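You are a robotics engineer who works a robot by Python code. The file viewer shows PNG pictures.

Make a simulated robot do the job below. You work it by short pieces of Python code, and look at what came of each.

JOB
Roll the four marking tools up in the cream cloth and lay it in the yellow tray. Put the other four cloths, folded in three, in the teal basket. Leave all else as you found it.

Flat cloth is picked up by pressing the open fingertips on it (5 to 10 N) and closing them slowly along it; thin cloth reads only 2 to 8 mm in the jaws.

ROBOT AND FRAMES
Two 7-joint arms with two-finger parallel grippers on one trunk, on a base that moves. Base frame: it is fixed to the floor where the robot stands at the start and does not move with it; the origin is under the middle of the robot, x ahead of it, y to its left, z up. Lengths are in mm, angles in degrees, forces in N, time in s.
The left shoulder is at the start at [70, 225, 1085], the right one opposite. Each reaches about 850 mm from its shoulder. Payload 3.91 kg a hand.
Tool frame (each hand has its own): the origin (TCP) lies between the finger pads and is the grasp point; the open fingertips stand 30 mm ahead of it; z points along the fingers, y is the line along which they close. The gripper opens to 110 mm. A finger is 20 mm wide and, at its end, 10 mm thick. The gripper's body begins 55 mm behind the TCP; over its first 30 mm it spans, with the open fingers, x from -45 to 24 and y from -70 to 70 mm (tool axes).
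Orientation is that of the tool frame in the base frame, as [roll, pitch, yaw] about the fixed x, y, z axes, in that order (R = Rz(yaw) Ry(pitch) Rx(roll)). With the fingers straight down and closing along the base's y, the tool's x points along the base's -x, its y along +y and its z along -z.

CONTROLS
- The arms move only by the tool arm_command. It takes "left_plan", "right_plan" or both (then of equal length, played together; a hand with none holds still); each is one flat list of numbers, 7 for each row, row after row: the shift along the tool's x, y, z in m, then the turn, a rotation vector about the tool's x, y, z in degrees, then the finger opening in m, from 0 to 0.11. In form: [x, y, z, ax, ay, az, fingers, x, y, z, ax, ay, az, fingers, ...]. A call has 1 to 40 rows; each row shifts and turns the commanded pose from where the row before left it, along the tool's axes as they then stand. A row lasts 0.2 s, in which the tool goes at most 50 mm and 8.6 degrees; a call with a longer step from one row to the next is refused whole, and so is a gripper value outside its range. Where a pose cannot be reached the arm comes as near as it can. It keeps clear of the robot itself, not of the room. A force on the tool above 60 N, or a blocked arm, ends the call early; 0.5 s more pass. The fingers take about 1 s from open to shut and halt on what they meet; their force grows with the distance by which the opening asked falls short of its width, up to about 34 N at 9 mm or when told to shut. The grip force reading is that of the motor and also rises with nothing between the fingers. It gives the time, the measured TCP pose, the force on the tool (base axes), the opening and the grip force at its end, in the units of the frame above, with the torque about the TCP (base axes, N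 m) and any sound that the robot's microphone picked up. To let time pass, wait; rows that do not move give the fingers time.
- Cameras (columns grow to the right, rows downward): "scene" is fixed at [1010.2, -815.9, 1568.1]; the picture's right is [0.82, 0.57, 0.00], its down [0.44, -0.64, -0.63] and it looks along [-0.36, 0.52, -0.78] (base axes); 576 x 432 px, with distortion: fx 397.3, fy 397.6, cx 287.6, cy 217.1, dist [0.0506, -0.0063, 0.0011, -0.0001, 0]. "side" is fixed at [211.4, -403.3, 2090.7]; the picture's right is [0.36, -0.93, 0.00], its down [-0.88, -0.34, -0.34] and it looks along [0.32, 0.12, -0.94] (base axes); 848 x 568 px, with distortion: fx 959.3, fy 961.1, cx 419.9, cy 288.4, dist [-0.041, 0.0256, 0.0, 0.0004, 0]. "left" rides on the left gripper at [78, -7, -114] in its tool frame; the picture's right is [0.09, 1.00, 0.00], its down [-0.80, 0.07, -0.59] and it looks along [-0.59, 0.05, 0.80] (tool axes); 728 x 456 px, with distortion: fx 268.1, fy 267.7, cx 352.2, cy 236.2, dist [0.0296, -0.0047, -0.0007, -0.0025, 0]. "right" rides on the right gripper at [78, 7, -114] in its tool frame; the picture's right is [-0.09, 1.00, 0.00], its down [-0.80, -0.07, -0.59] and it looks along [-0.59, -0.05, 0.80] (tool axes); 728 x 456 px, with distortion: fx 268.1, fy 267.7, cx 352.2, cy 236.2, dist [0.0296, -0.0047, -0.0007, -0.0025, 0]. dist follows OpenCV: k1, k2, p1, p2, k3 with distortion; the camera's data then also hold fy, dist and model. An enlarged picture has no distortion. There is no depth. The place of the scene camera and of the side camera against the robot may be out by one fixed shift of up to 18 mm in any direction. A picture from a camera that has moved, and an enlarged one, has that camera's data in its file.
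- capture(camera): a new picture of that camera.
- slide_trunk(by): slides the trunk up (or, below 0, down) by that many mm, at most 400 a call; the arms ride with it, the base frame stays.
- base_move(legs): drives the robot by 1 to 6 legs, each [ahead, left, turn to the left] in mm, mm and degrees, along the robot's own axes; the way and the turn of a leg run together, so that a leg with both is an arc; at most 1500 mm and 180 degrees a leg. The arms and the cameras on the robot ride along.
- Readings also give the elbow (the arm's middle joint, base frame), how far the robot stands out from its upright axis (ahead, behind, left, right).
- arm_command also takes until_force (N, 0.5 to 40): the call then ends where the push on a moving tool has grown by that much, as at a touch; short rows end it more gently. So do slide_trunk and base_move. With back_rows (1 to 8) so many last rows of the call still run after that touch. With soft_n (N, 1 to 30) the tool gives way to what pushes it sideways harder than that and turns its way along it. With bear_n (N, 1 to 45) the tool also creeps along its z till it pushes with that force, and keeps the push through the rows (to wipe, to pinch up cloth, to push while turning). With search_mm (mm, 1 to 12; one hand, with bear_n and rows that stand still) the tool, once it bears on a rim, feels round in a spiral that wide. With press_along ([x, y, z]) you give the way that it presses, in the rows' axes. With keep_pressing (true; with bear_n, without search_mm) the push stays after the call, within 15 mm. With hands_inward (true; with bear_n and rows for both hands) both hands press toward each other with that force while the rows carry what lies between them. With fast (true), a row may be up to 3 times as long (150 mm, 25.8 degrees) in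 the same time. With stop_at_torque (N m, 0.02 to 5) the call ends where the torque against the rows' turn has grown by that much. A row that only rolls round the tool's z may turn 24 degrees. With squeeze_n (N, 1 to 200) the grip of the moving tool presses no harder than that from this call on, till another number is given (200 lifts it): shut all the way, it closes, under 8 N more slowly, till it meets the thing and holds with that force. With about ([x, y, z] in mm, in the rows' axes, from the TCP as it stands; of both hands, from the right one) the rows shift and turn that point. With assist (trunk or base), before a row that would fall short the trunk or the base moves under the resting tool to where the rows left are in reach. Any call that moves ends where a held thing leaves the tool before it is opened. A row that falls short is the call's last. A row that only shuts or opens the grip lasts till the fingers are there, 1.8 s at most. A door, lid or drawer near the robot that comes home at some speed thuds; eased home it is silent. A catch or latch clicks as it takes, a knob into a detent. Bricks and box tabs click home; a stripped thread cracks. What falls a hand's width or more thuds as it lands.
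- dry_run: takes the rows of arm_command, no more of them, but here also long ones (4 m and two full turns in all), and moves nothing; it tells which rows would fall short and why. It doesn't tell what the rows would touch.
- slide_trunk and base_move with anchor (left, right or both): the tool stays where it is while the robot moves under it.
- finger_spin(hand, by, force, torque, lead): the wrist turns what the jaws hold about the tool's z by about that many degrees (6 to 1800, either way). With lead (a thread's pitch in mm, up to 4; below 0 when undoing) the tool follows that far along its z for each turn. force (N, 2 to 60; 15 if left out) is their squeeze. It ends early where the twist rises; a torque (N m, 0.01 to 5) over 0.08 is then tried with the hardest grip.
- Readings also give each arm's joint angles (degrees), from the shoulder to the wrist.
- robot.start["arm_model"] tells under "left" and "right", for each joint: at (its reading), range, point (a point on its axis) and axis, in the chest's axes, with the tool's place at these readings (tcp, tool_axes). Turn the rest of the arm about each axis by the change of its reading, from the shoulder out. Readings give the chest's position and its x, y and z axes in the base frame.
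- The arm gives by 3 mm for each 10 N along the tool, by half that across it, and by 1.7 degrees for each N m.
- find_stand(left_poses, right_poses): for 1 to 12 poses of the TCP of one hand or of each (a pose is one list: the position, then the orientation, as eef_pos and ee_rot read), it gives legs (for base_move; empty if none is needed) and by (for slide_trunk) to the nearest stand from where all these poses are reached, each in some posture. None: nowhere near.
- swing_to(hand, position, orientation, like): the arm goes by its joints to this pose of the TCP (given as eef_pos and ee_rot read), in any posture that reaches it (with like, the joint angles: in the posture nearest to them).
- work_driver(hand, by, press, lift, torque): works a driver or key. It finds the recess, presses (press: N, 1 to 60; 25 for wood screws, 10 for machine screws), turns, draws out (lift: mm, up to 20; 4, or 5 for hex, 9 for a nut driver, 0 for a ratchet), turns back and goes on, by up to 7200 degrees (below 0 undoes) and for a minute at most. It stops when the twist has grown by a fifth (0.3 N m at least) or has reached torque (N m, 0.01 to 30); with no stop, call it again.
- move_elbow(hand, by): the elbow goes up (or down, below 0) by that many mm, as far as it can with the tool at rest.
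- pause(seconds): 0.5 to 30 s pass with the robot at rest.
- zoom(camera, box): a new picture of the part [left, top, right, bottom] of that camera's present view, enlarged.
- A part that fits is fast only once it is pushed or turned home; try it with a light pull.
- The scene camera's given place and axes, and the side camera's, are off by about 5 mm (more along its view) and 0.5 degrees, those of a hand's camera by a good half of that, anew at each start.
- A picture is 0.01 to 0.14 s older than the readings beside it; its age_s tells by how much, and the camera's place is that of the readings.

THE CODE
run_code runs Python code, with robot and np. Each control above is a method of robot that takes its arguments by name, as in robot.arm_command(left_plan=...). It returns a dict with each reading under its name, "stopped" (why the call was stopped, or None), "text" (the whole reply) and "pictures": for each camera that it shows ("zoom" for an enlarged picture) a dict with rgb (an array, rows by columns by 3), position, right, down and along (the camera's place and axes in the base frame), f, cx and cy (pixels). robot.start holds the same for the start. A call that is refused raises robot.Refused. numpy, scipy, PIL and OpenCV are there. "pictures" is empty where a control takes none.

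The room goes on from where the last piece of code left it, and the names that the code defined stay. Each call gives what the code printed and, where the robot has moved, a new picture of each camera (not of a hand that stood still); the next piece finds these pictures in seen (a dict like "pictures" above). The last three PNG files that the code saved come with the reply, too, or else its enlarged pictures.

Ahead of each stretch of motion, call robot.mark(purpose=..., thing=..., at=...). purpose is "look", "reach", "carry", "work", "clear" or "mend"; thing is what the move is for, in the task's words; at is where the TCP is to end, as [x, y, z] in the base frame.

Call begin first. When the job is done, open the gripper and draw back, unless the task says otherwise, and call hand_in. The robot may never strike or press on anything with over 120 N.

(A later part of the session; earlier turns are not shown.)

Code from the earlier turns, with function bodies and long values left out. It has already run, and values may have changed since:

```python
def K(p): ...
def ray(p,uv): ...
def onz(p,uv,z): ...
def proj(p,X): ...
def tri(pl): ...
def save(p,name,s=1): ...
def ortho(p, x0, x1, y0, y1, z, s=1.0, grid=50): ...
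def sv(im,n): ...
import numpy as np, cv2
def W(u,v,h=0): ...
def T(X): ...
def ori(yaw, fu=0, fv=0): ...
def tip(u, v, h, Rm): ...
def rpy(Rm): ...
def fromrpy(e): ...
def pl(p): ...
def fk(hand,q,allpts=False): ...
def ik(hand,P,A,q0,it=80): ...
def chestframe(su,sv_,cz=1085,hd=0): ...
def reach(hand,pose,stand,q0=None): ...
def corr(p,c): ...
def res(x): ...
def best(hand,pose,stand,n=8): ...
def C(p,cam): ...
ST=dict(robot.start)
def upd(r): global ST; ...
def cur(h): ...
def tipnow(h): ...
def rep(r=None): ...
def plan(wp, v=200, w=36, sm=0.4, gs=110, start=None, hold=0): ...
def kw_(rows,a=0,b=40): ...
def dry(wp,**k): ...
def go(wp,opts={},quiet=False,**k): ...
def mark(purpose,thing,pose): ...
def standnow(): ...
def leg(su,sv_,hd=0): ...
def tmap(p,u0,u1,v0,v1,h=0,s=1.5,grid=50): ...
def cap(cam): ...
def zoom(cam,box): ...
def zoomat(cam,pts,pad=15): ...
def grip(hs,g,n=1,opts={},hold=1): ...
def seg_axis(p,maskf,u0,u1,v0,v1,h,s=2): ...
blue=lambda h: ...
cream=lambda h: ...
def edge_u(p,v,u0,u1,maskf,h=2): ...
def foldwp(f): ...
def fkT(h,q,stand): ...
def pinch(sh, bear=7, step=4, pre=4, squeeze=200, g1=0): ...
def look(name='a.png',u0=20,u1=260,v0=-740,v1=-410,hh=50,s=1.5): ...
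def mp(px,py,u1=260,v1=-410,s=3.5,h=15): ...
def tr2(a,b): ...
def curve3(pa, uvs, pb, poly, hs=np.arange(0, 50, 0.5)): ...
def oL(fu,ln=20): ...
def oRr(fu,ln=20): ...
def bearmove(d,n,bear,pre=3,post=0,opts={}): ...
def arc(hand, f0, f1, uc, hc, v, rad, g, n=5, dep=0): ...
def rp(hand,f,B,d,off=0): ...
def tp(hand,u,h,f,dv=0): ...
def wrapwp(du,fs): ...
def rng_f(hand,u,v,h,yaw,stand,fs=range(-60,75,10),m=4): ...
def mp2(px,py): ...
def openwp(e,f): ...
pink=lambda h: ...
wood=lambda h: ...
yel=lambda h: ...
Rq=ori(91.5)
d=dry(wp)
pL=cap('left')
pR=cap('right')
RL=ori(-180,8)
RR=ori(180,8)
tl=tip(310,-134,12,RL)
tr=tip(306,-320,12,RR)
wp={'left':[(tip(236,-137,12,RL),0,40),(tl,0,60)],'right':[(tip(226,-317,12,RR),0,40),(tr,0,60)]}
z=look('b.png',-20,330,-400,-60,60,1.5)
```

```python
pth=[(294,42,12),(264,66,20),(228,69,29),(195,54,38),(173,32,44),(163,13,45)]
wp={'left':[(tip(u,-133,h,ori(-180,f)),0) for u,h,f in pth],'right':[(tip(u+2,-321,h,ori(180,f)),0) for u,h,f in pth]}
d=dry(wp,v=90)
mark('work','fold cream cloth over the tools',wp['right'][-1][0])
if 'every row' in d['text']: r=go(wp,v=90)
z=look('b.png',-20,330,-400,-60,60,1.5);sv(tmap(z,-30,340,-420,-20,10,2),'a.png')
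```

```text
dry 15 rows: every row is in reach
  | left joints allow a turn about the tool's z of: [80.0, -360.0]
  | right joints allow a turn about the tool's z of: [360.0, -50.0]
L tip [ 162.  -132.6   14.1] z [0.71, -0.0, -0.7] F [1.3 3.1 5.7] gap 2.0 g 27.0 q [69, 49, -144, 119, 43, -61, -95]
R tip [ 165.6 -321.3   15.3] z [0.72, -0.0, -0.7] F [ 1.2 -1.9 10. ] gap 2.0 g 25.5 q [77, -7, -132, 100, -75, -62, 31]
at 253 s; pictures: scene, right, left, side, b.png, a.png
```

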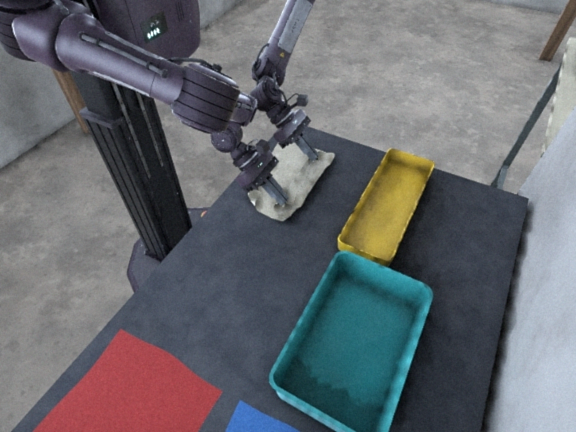

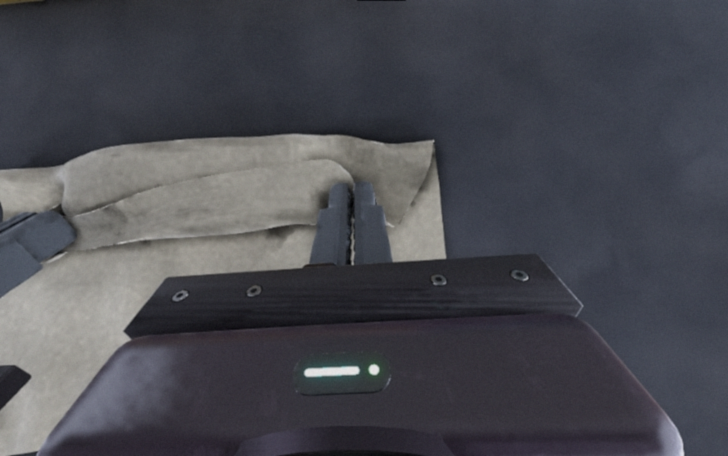

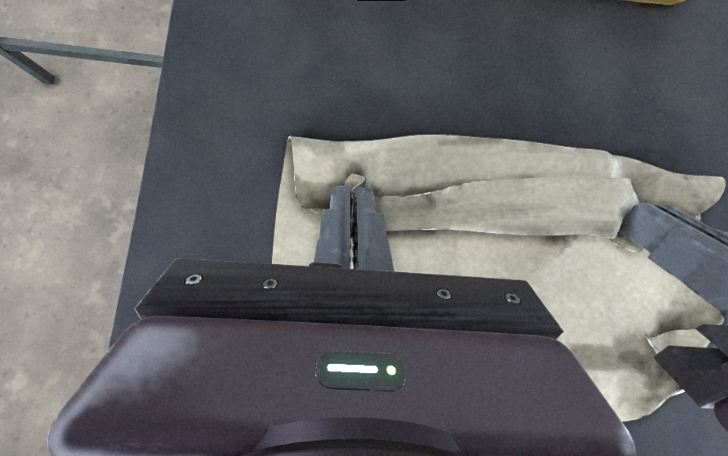

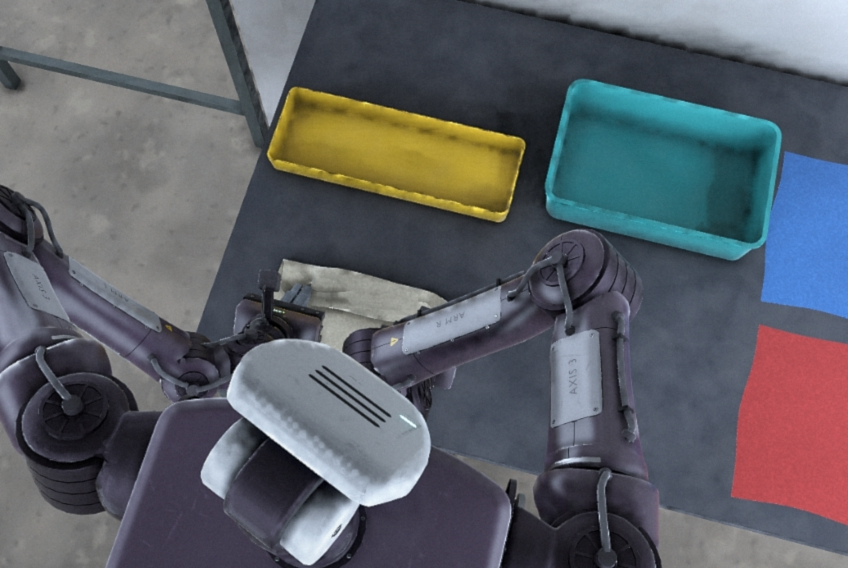

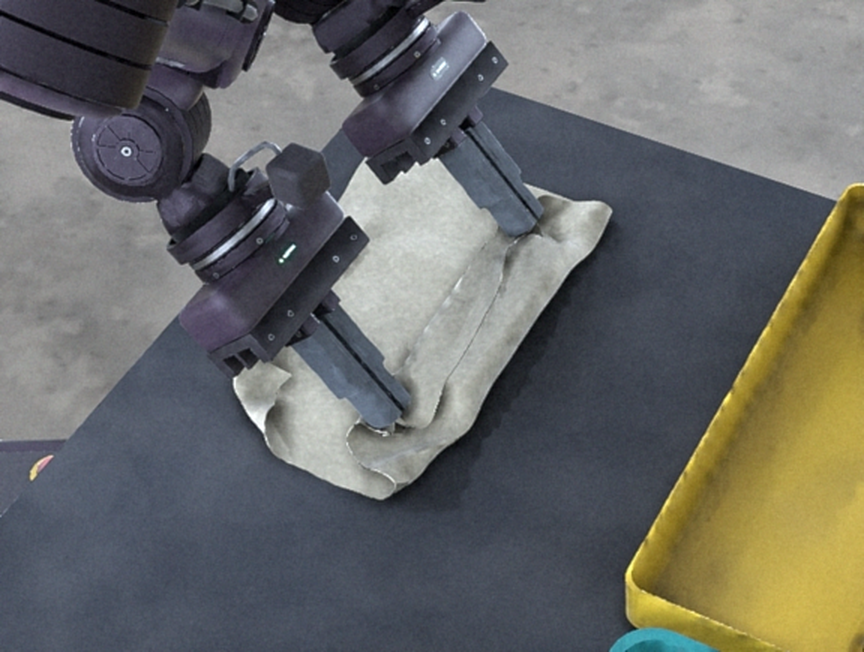

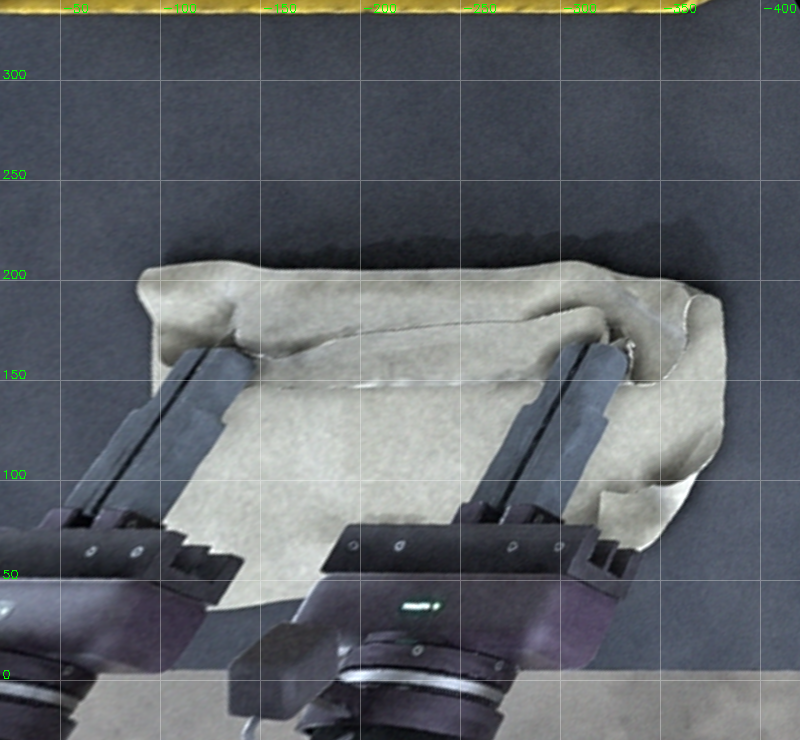

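```python
wp={'left':[(tip(162,-113,15.5,ori(-180,45)),42),(tip(145,-113,48,ori(-180,38)),46),(tip(45,-128,45,ori(-180,0)),46)],
    'right':[(tip(165.5,-341,17.5,ori(180,45)),42),(tip(150,-338,52,ori(180,38)),46),(tip(105,-300,55,ori(180,0)),46)]}
d=dry(wp,gs=70)
mark('reach','near edge of the cream cloth',wp['left'][-1][0])
if 'every row' in d['text']: r=go(wp,gs=70)
z=look('b.png',-20,260,-410,-60,60,1.5);sv(tmap(z,-30,260,-420,-20,6,2.4),'a.png')
```

```text
dry 12 rows: every row is in reach
  | left joints allow a turn about the tool's z of: [150.0, -190.0]
  | right joints allow a turn about the tool's z of: [170.0, -200.0]
L tip [  45.7 -128.3   44.3] z [-0.01, 0.0, -1.0] F [2.6 3.8 1.1] gap 44.7 g 0.1 q [64, 56, -97, 128, -75, -28, -22]
R tip [ 104.3 -299.8   52.8] z [-0.01, 0.0, -1.0] F [-0.5  0.4 -0.6] gap 44.7 g 0.0 q [86, 8, -112, 102, -68, -8, 3]
at 256 s; pictures: scene, right, left, side, b.png, a.png
```

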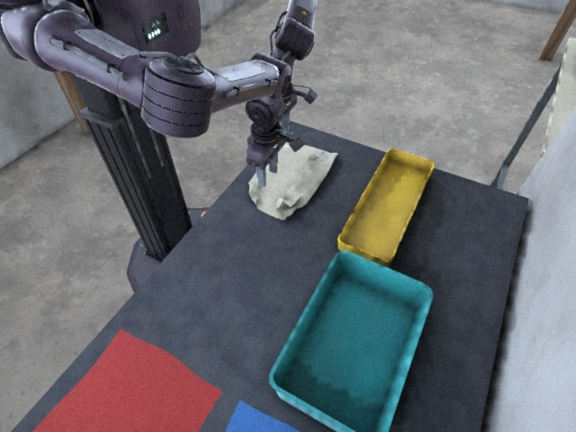

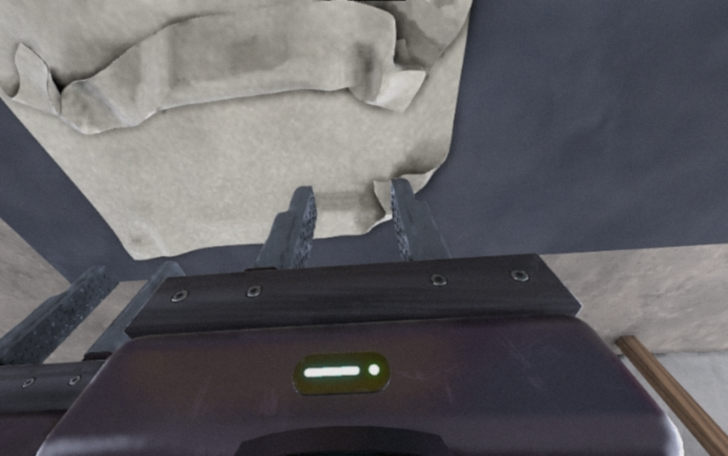

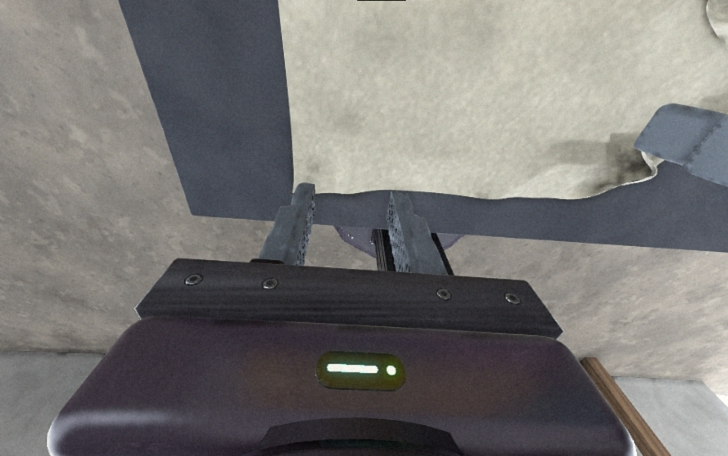

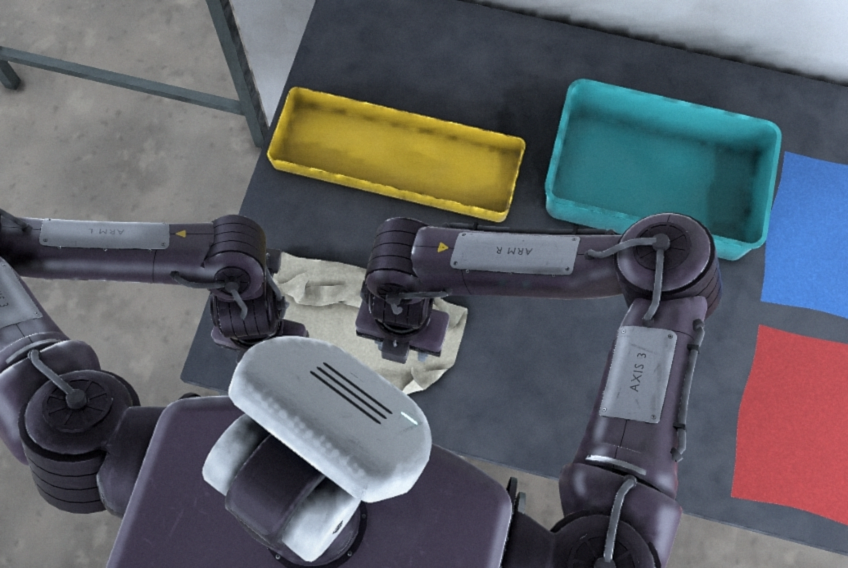

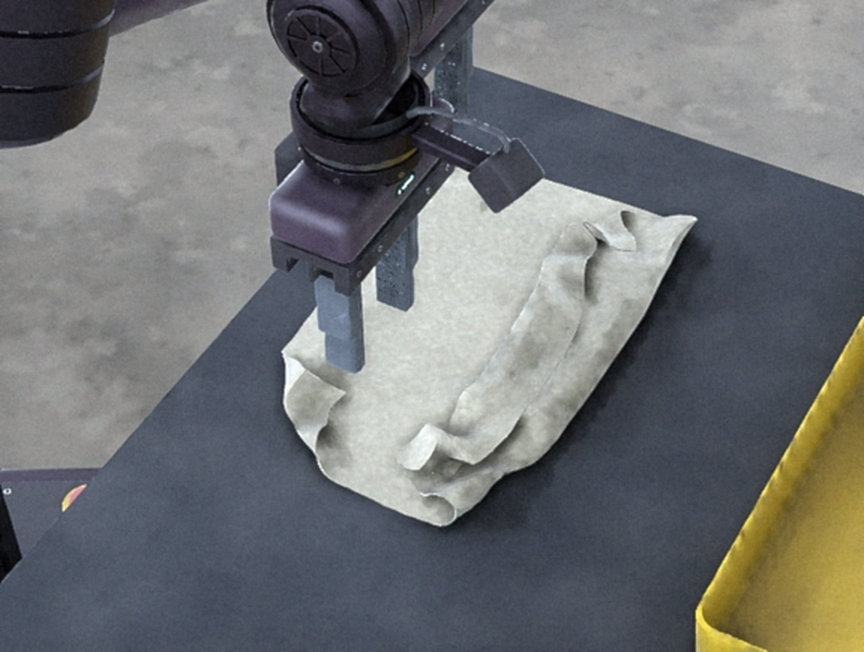

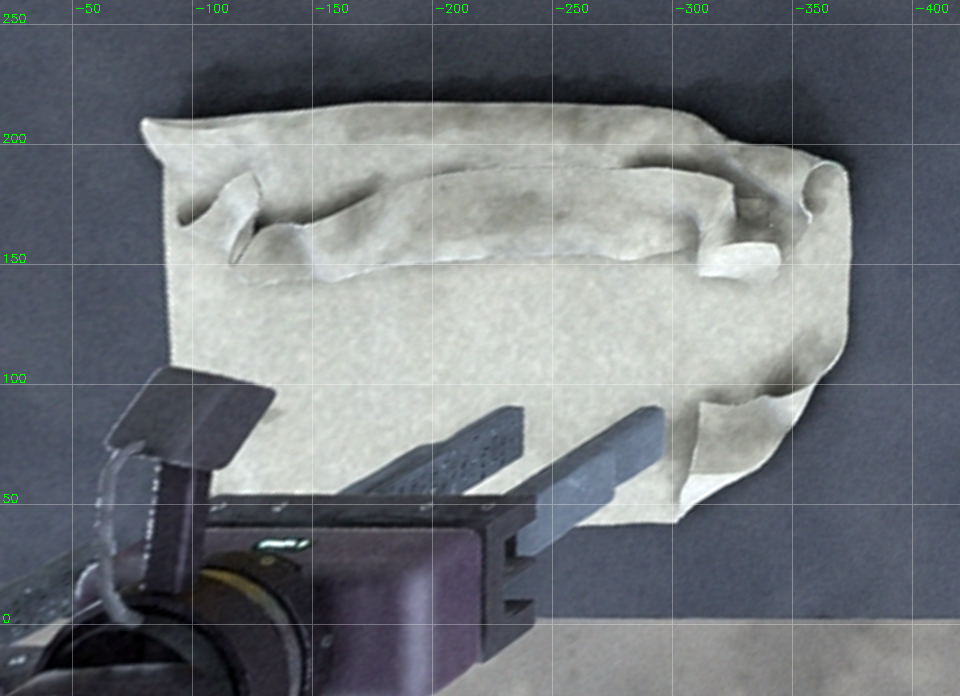

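```python
pL=cap('left');pR=cap('right')
for v in (-100,-128,-158): print(v,edge_u(pL,v,0,100,cream,3))
im1=tmap(pL,0,130,-200,-60,3,3.2,20);im2=tmap(pR,0,130,-400,-260,3,3.2,20)
sv(np.hstack([im1,im2]),'a.png')
R0L=ori(-180,0);R0R=ori(180,0)
wp={'right':[(tip(112,-277,25,R0R),46),(tip(108,-277,7.5,R0R),46,70),(tip(50,-340,7,R0R),46,60)],
    'left':[(tip(42,-126,30,R0L),46),(tip(40,-126,22,R0L),46),(tip(38,-126,14,R0L),46)]}
d=dry(wp)
mark('work','flatten corner of the cream cloth',wp['right'][-1][0])
if 'every row' in d['text']: r=go(wp)
z=look('b.png',-20,200,-410,-200,60,1.5)
pR=cap('right');sv(tmap(pR,0,130,-420,-260,3,3.2,20),'c.png')
```

```text
-100 (np.float64(31.5), np.float64(100.0))
-128 (np.float64(26.0), np.float64(100.0))
-158 (np.float64(32.0), np.float64(100.0))
dry 12 rows: every row is in reach
  | left joints allow a turn about the tool's z of: [150.0, -200.0]
  | right joints allow a turn about the tool's z of: [170.0, -190.0]
L tip [  38.4 -126.1   14.2] z [0.01, -0.0, -1.0] F [ 1.1  4.  -1.8] gap 44.7 g 0.1 q [60, 57, -99, 125, -69, -33, -28]
R tip [  50.2 -340.     7.4] z [0.0, -0.0, -1.0] F [ 1.1  0.7 -0.6] gap 44.7 g 0.1 q [81, 12, -120, 110, -63, -19, 6]
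at 259 s; pictures: scene, right, left, side, a.png, b.png, c.png
```

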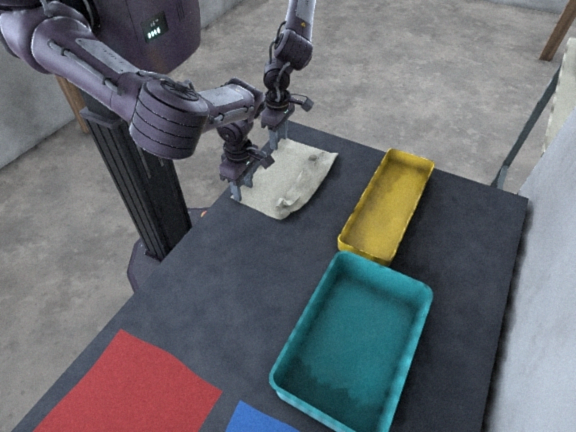

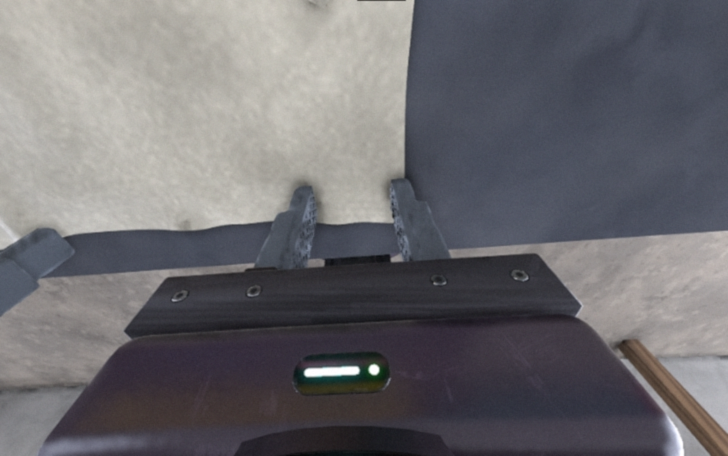

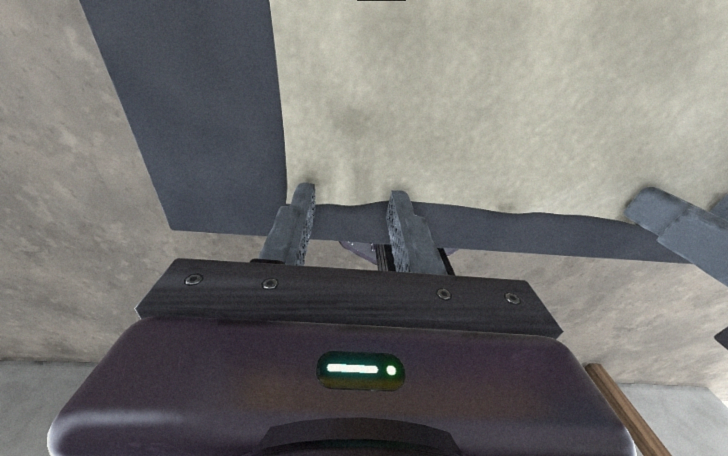

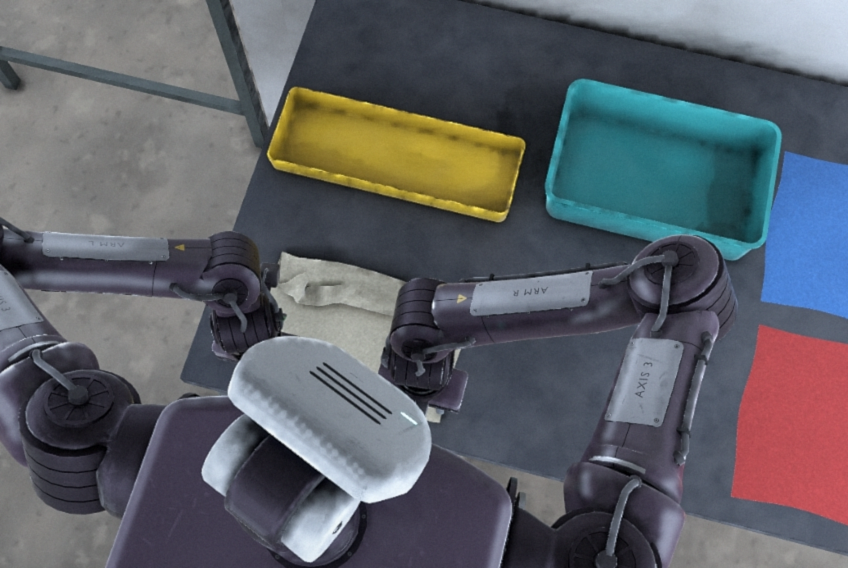

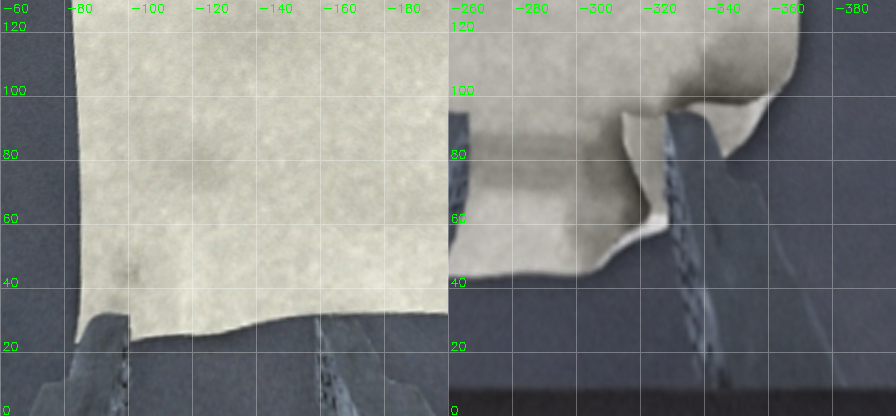

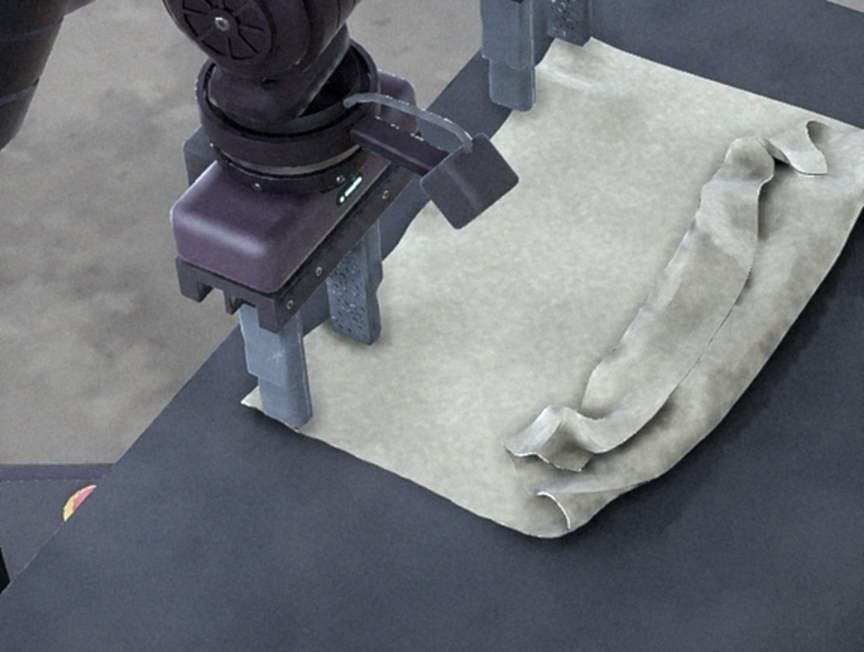

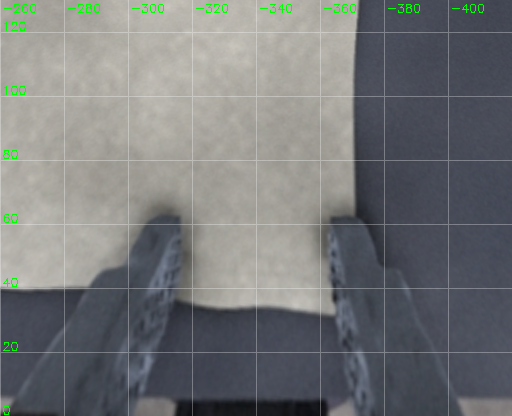

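```python
zs=zoomat('scene',[(130,-70,0),(240,-70,0),(240,-390,0),(130,-390,0),(130,-70,30)],4)
zd=zoomat('side',[(130,-70,0),(240,-70,0),(240,-390,0),(130,-390,0)],4)
sv(np.vstack([tmap(zs,125,240,-390,-70,20,3.6,20),tmap(zd,125,240,-390,-70,20,3.6,20)]),'a.png')
save(zs,'b.png',2)
```

```text
at 259 s; pictures: a.png, b.png
```

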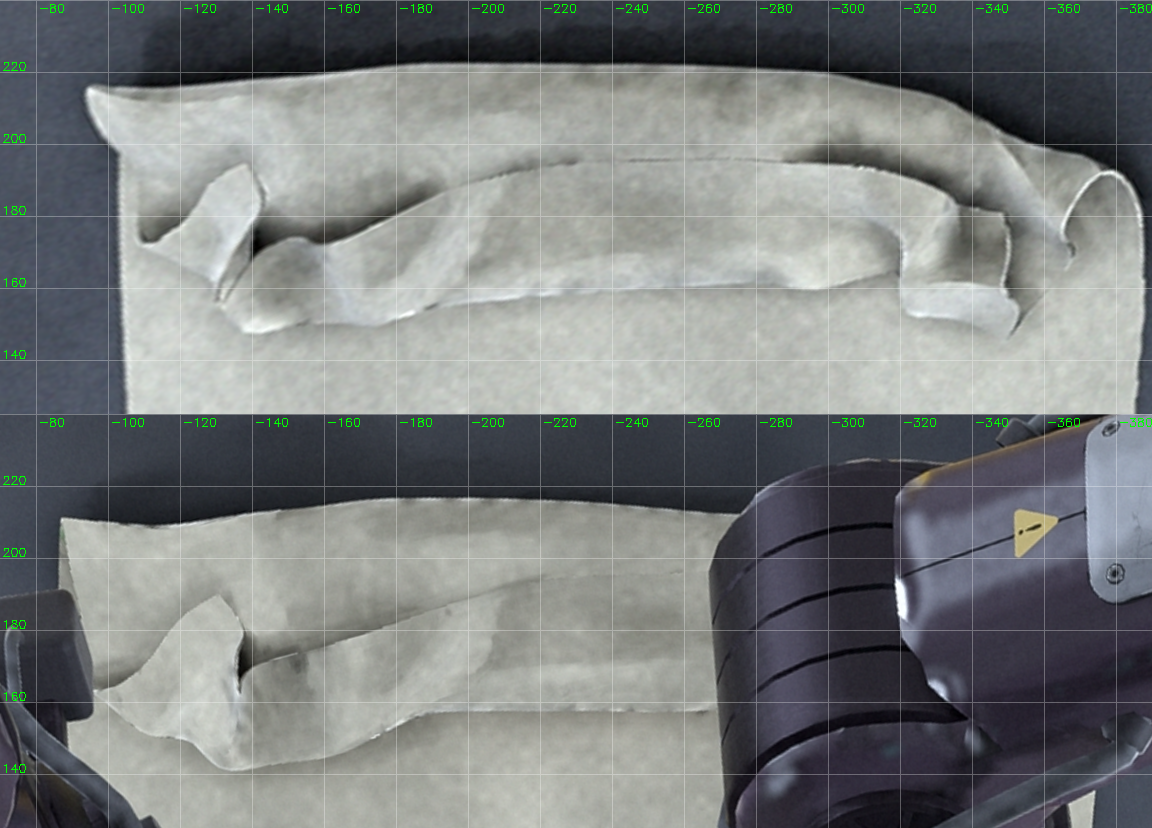

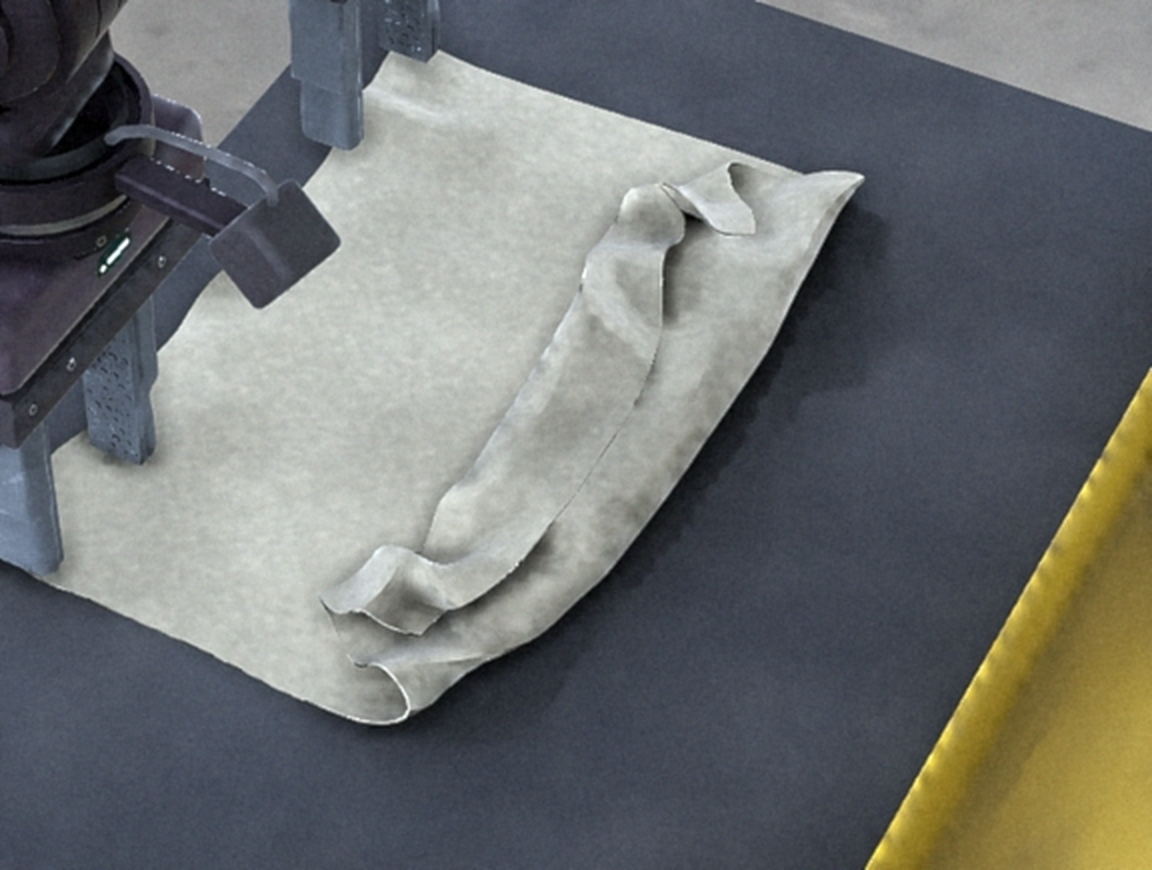

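```python
vl,vr=-148,-325
wp={'left':[(tip(60,-130,38,R0L),40),(tip(175,vl,44,R0L),25),(tip(191,vl,36,R0L),25),(tip(190,vl,21.5,R0L),25,60),(tip(150,vl,21,R0L),25,50),(tip(135,vl,11,R0L),25,50),(tip(108,vl,8,R0L),25,60)],
    'right':[(tip(70,-338,36,R0R),40),(tip(192,vr,44,R0R),25),(tip(209,vr,36,R0R),25),(tip(208,vr,19,R0R),25,60),(tip(156,vr,18.5,R0R),25,60),(tip(140,vr,10,R0R),25,50),(tip(112,vr,8,R0R),25,60)]}
d=dry(wp)
mark('work','smooth the inner flap of the cream cloth',wp['right'][-1][0])
if 'every row' in d['text']: r=go(wp)
zs=zoomat('scene',[(90,-70,0),(240,-70,0),(240,-390,0),(90,-390,0),(90,-70,30)],4);save(zs,'b.png',1.6)
zd=zoomat('side',[(90,-70,0),(240,-70,0),(240,-390,0),(90,-390,0)],4)
sv(np.vstack([tmap(zs,90,240,-390,-70,10,3,20),tmap(zd,90,240,-390,-70,10,3,20)]),'a.png')
```

```text
dry 17 rows: every row is in reach
  | left joints allow a turn about the tool's z of: [150.0, -200.0]
  | right joints allow a turn about the tool's z of: [180.0, -190.0]
L tip [ 107.4 -147.5    7.6] z [-0.0, -0.0, -1.0] F [ 2.4  3.5 -0.2] gap 25.2 g 0.1 q [68, 47, -103, 112, -68, -24, -28]
R tip [ 112.1 -325.1    7.7] z [0.0, -0.0, -1.0] F [0.4 0.7 0.4] gap 24.6 g 0.1 q [82, 10, -118, 99, -62, -12, -2]
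at 263 s; pictures: scene, right, left, side, b.png, a.png
```

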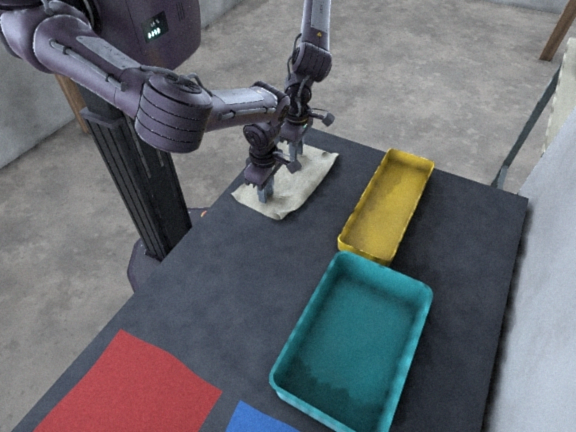

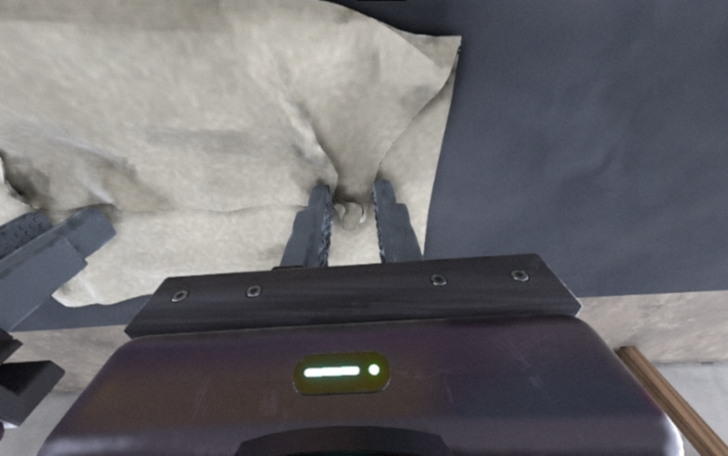

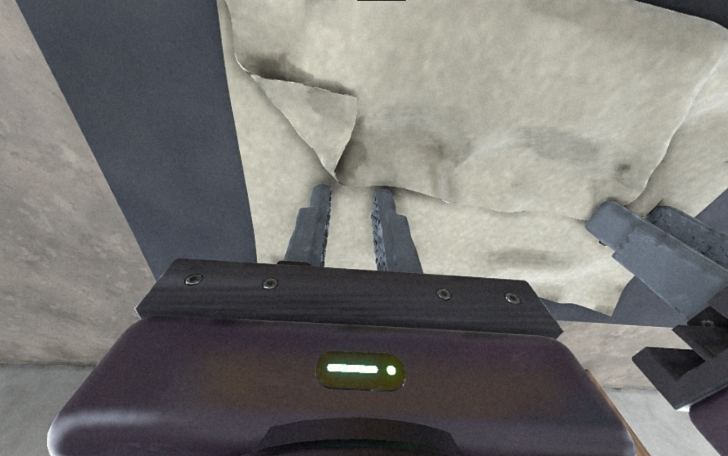

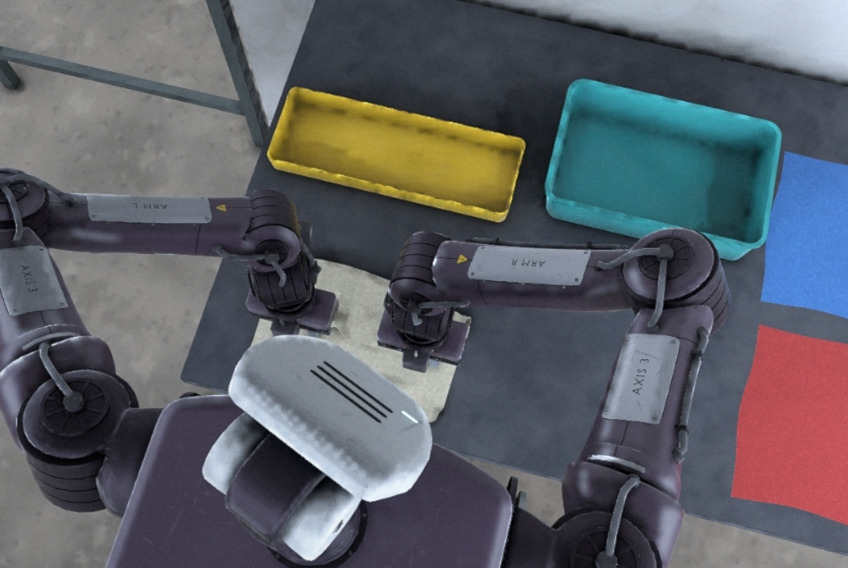

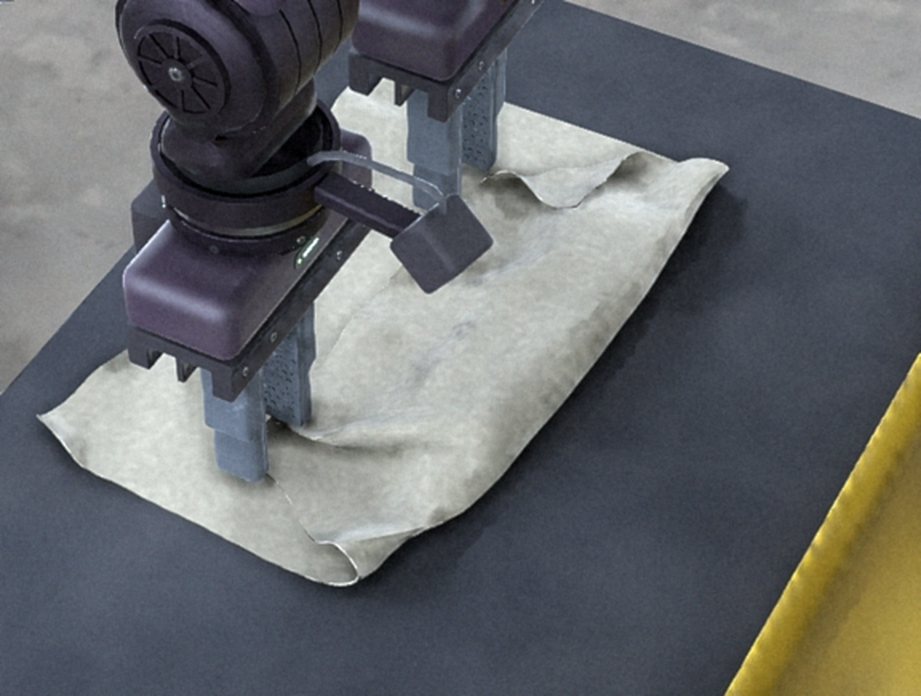

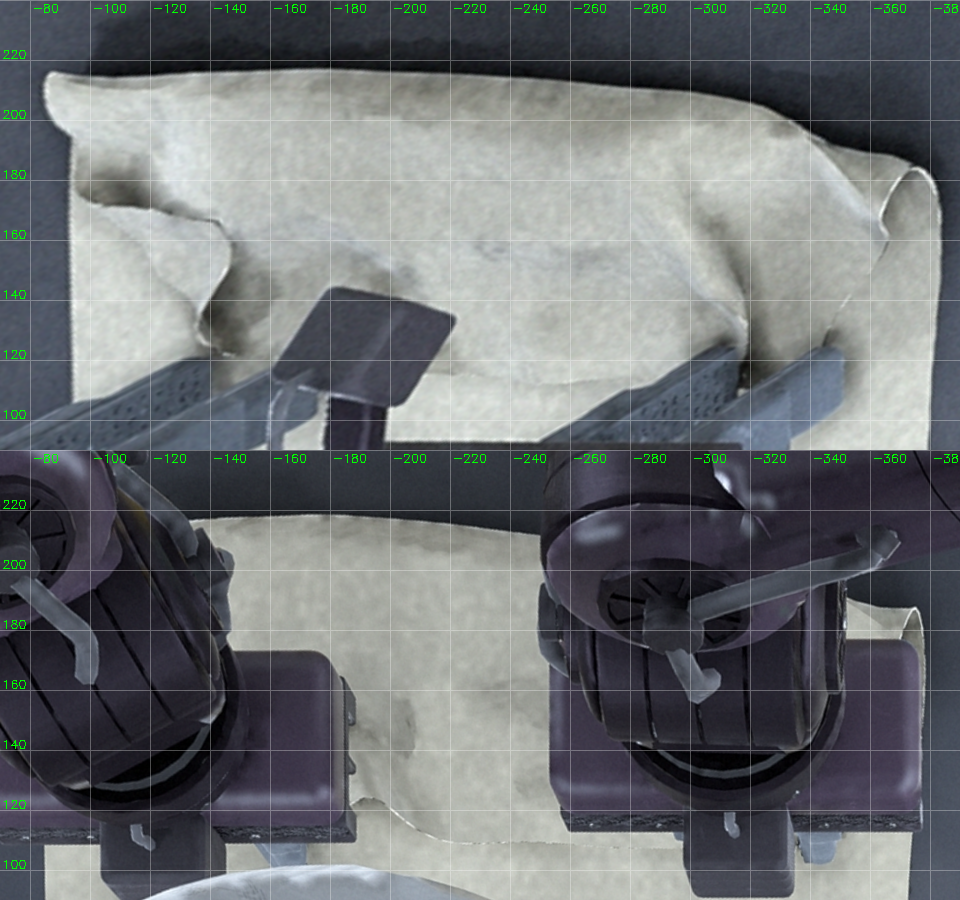

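```python
RL=ori(-180,8);RR=ori(180,8)
wp={'left':[(tip(95,-145,24,R0L),30),(tip(32,-124,24,RL),46)],'right':[(tip(100,-326,24,R0R),30),(tip(38,-330,24,RR),46)]}
d=dry(wp)
mark('reach','near edge of the cream cloth',wp['right'][-1][0])
if 'every row' in d['text']: r=go(wp)
pL=cap('left');pR=cap('right')
sv(np.hstack([tmap(pL,0,130,-200,-60,3,3.6,20),tmap(pR,0,130,-400,-260,3,3.6,20)]),'a.png')
zs=zoomat('scene',[(0,-70,0),(240,-70,0),(240,-390,0),(0,-390,0),(90,-70,30)],4);sv(tmap(zs,0,240,-400,-70,4,3,20),'b.png')
```

```text
dry 5 rows: every row is in reach
  | left joints allow a turn about the tool's z of: [150.0, -200.0]
  | right joints allow a turn about the tool's z of: [160.0, -190.0]
L tip [  32.6 -124.3   24.9] z [0.13, 0.0, -0.99] F [ 1.4  3.1 -0.1] gap 46.4 g 0.0 q [66, 59, -108, 131, -62, -42, -27]
R tip [  38.5 -330.    24.4] z [0.13, 0.0, -0.99] F [-0.4  1.1 -0.5] gap 46.4 g 0.0 q [82, 7, -120, 115, -67, -28, 17]
at 265 s; pictures: scene, right, left, side, a.png, b.png
```

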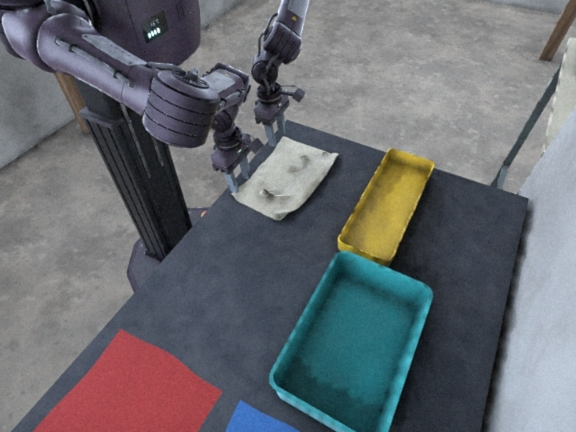

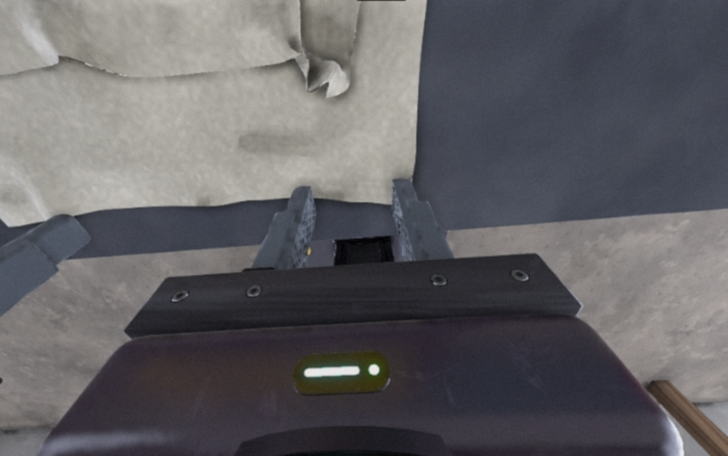

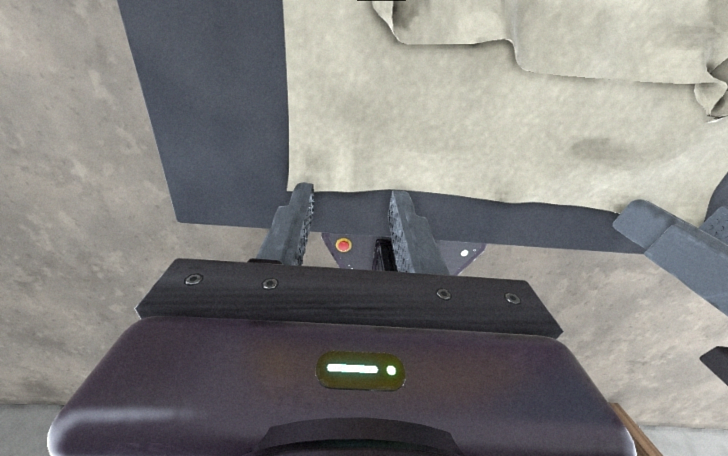

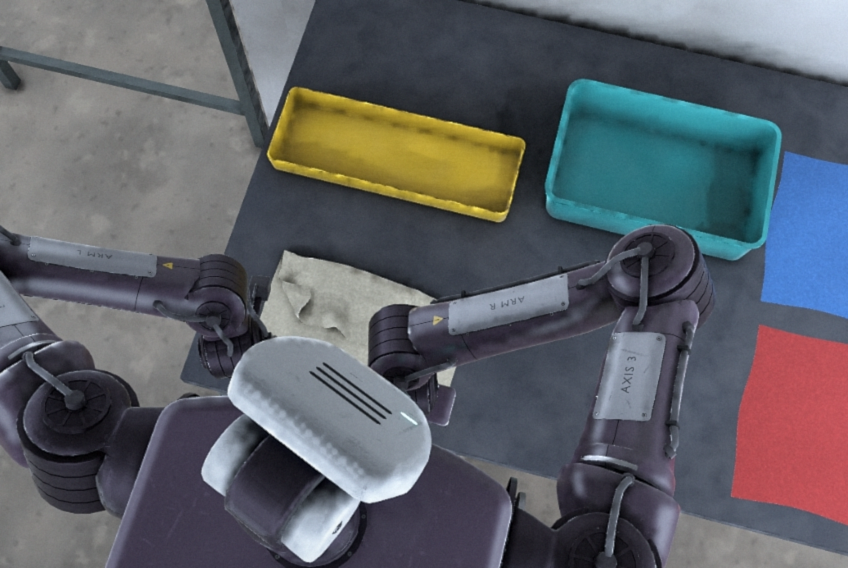

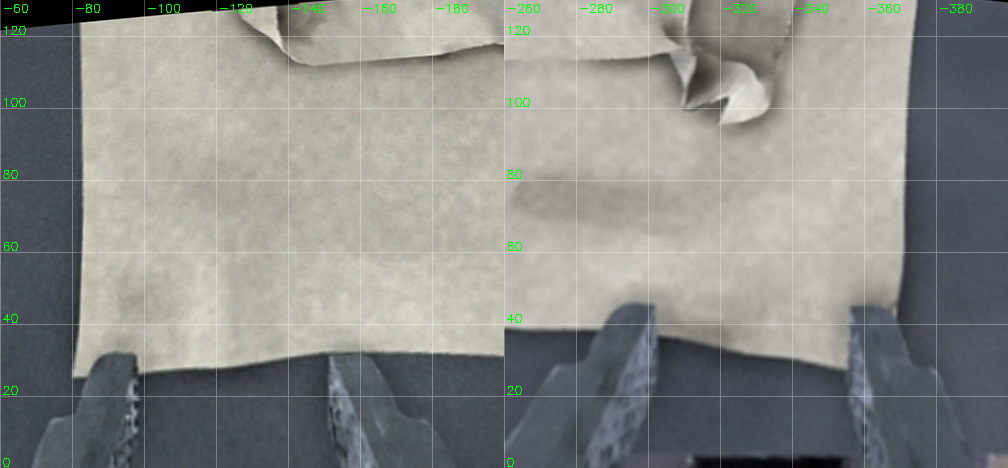

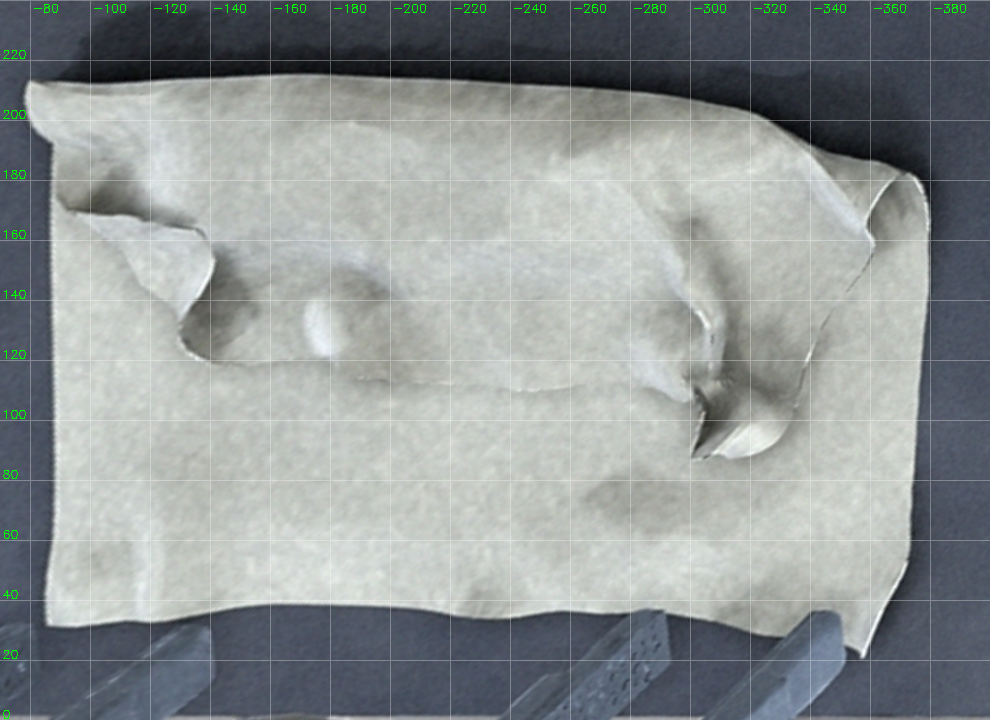

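```python
tl=tip(35,-123,6,ori(-175,-1));tr=tip(31.5,-327,6,ori(173,-1))
mark('work','pinch near edge of the cream cloth',tr)
go({'left':[(tl,46,90)],'right':[(tr,46,90)]},quiet=True)
r=pinch({'left':(0.8,-10),'right':(1.2,10)},bear=6,step=6.6,pre=3)
if max(ST['left_finger_gap'],ST['right_finger_gap'])<4:
    pth=[(37,28,0),(48,62,-2),(72,100,-5)]
    wp={'left':[(tip(u+1,-131,h,ori(-180,f)),0) for u,h,f in pth],'right':[(tip(u,-319,h,ori(180,f)),0) for u,h,f in pth]}
    d=dry(wp,v=60)
    mark('work','roll the cream cloth over the tools',wp['right'][-1][0])
    if 'every row' in d['text']: r=go(wp,v=60)
zs=zoomat('scene',[(20,-70,0),(260,-70,0),(260,-390,0),(20,-390,0),(70,-70,120)],4);save(zs,'b.png',1.6)
```

```text
| left joints allow a turn about the tool's z of: [160.0, -200.0]
  | right joints allow a turn about the tool's z of: [160.0, -200.0]
L tip [  35.6 -133.7    3.3] z [-0.01, -0.0, -1.0] F [1.5 0.9 5.6] gap 2.0 g 20.9 q [64, 54, -106, 123, -65, -31, -22]
R tip [  32.3 -316.2    3.7] z [-0.01, 0.0, -1.0] F [-1.5  1.1  5.6] gap 2.0 g 20.2 q [78, 8, -118, 107, -65, -20, 15]
dry 11 rows: every row is in reach
  | left joints allow a turn about the tool's z of: [160.0, -190.0]
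  | right joints allow a turn about the tool's z of: [160.0, -200.0]
L tip [  73.3 -131.6   99.2] z [-0.09, -0.0, -1.0] F [ 2.9 -2.7 -0.5] gap 2.0 g 21.0 q [88, 52, -110, 127, -75, -9, -16]
R tip [  72.1 -317.4   98.3] z [-0.09, 0.01, -1.0] F [ 0.3  5.5 -1. ] gap 2.0 g 19.9 q [91, 12, -109, 112, -71, -2, 8]
at 272 s; pictures: scene, right, left, side, b.png
```

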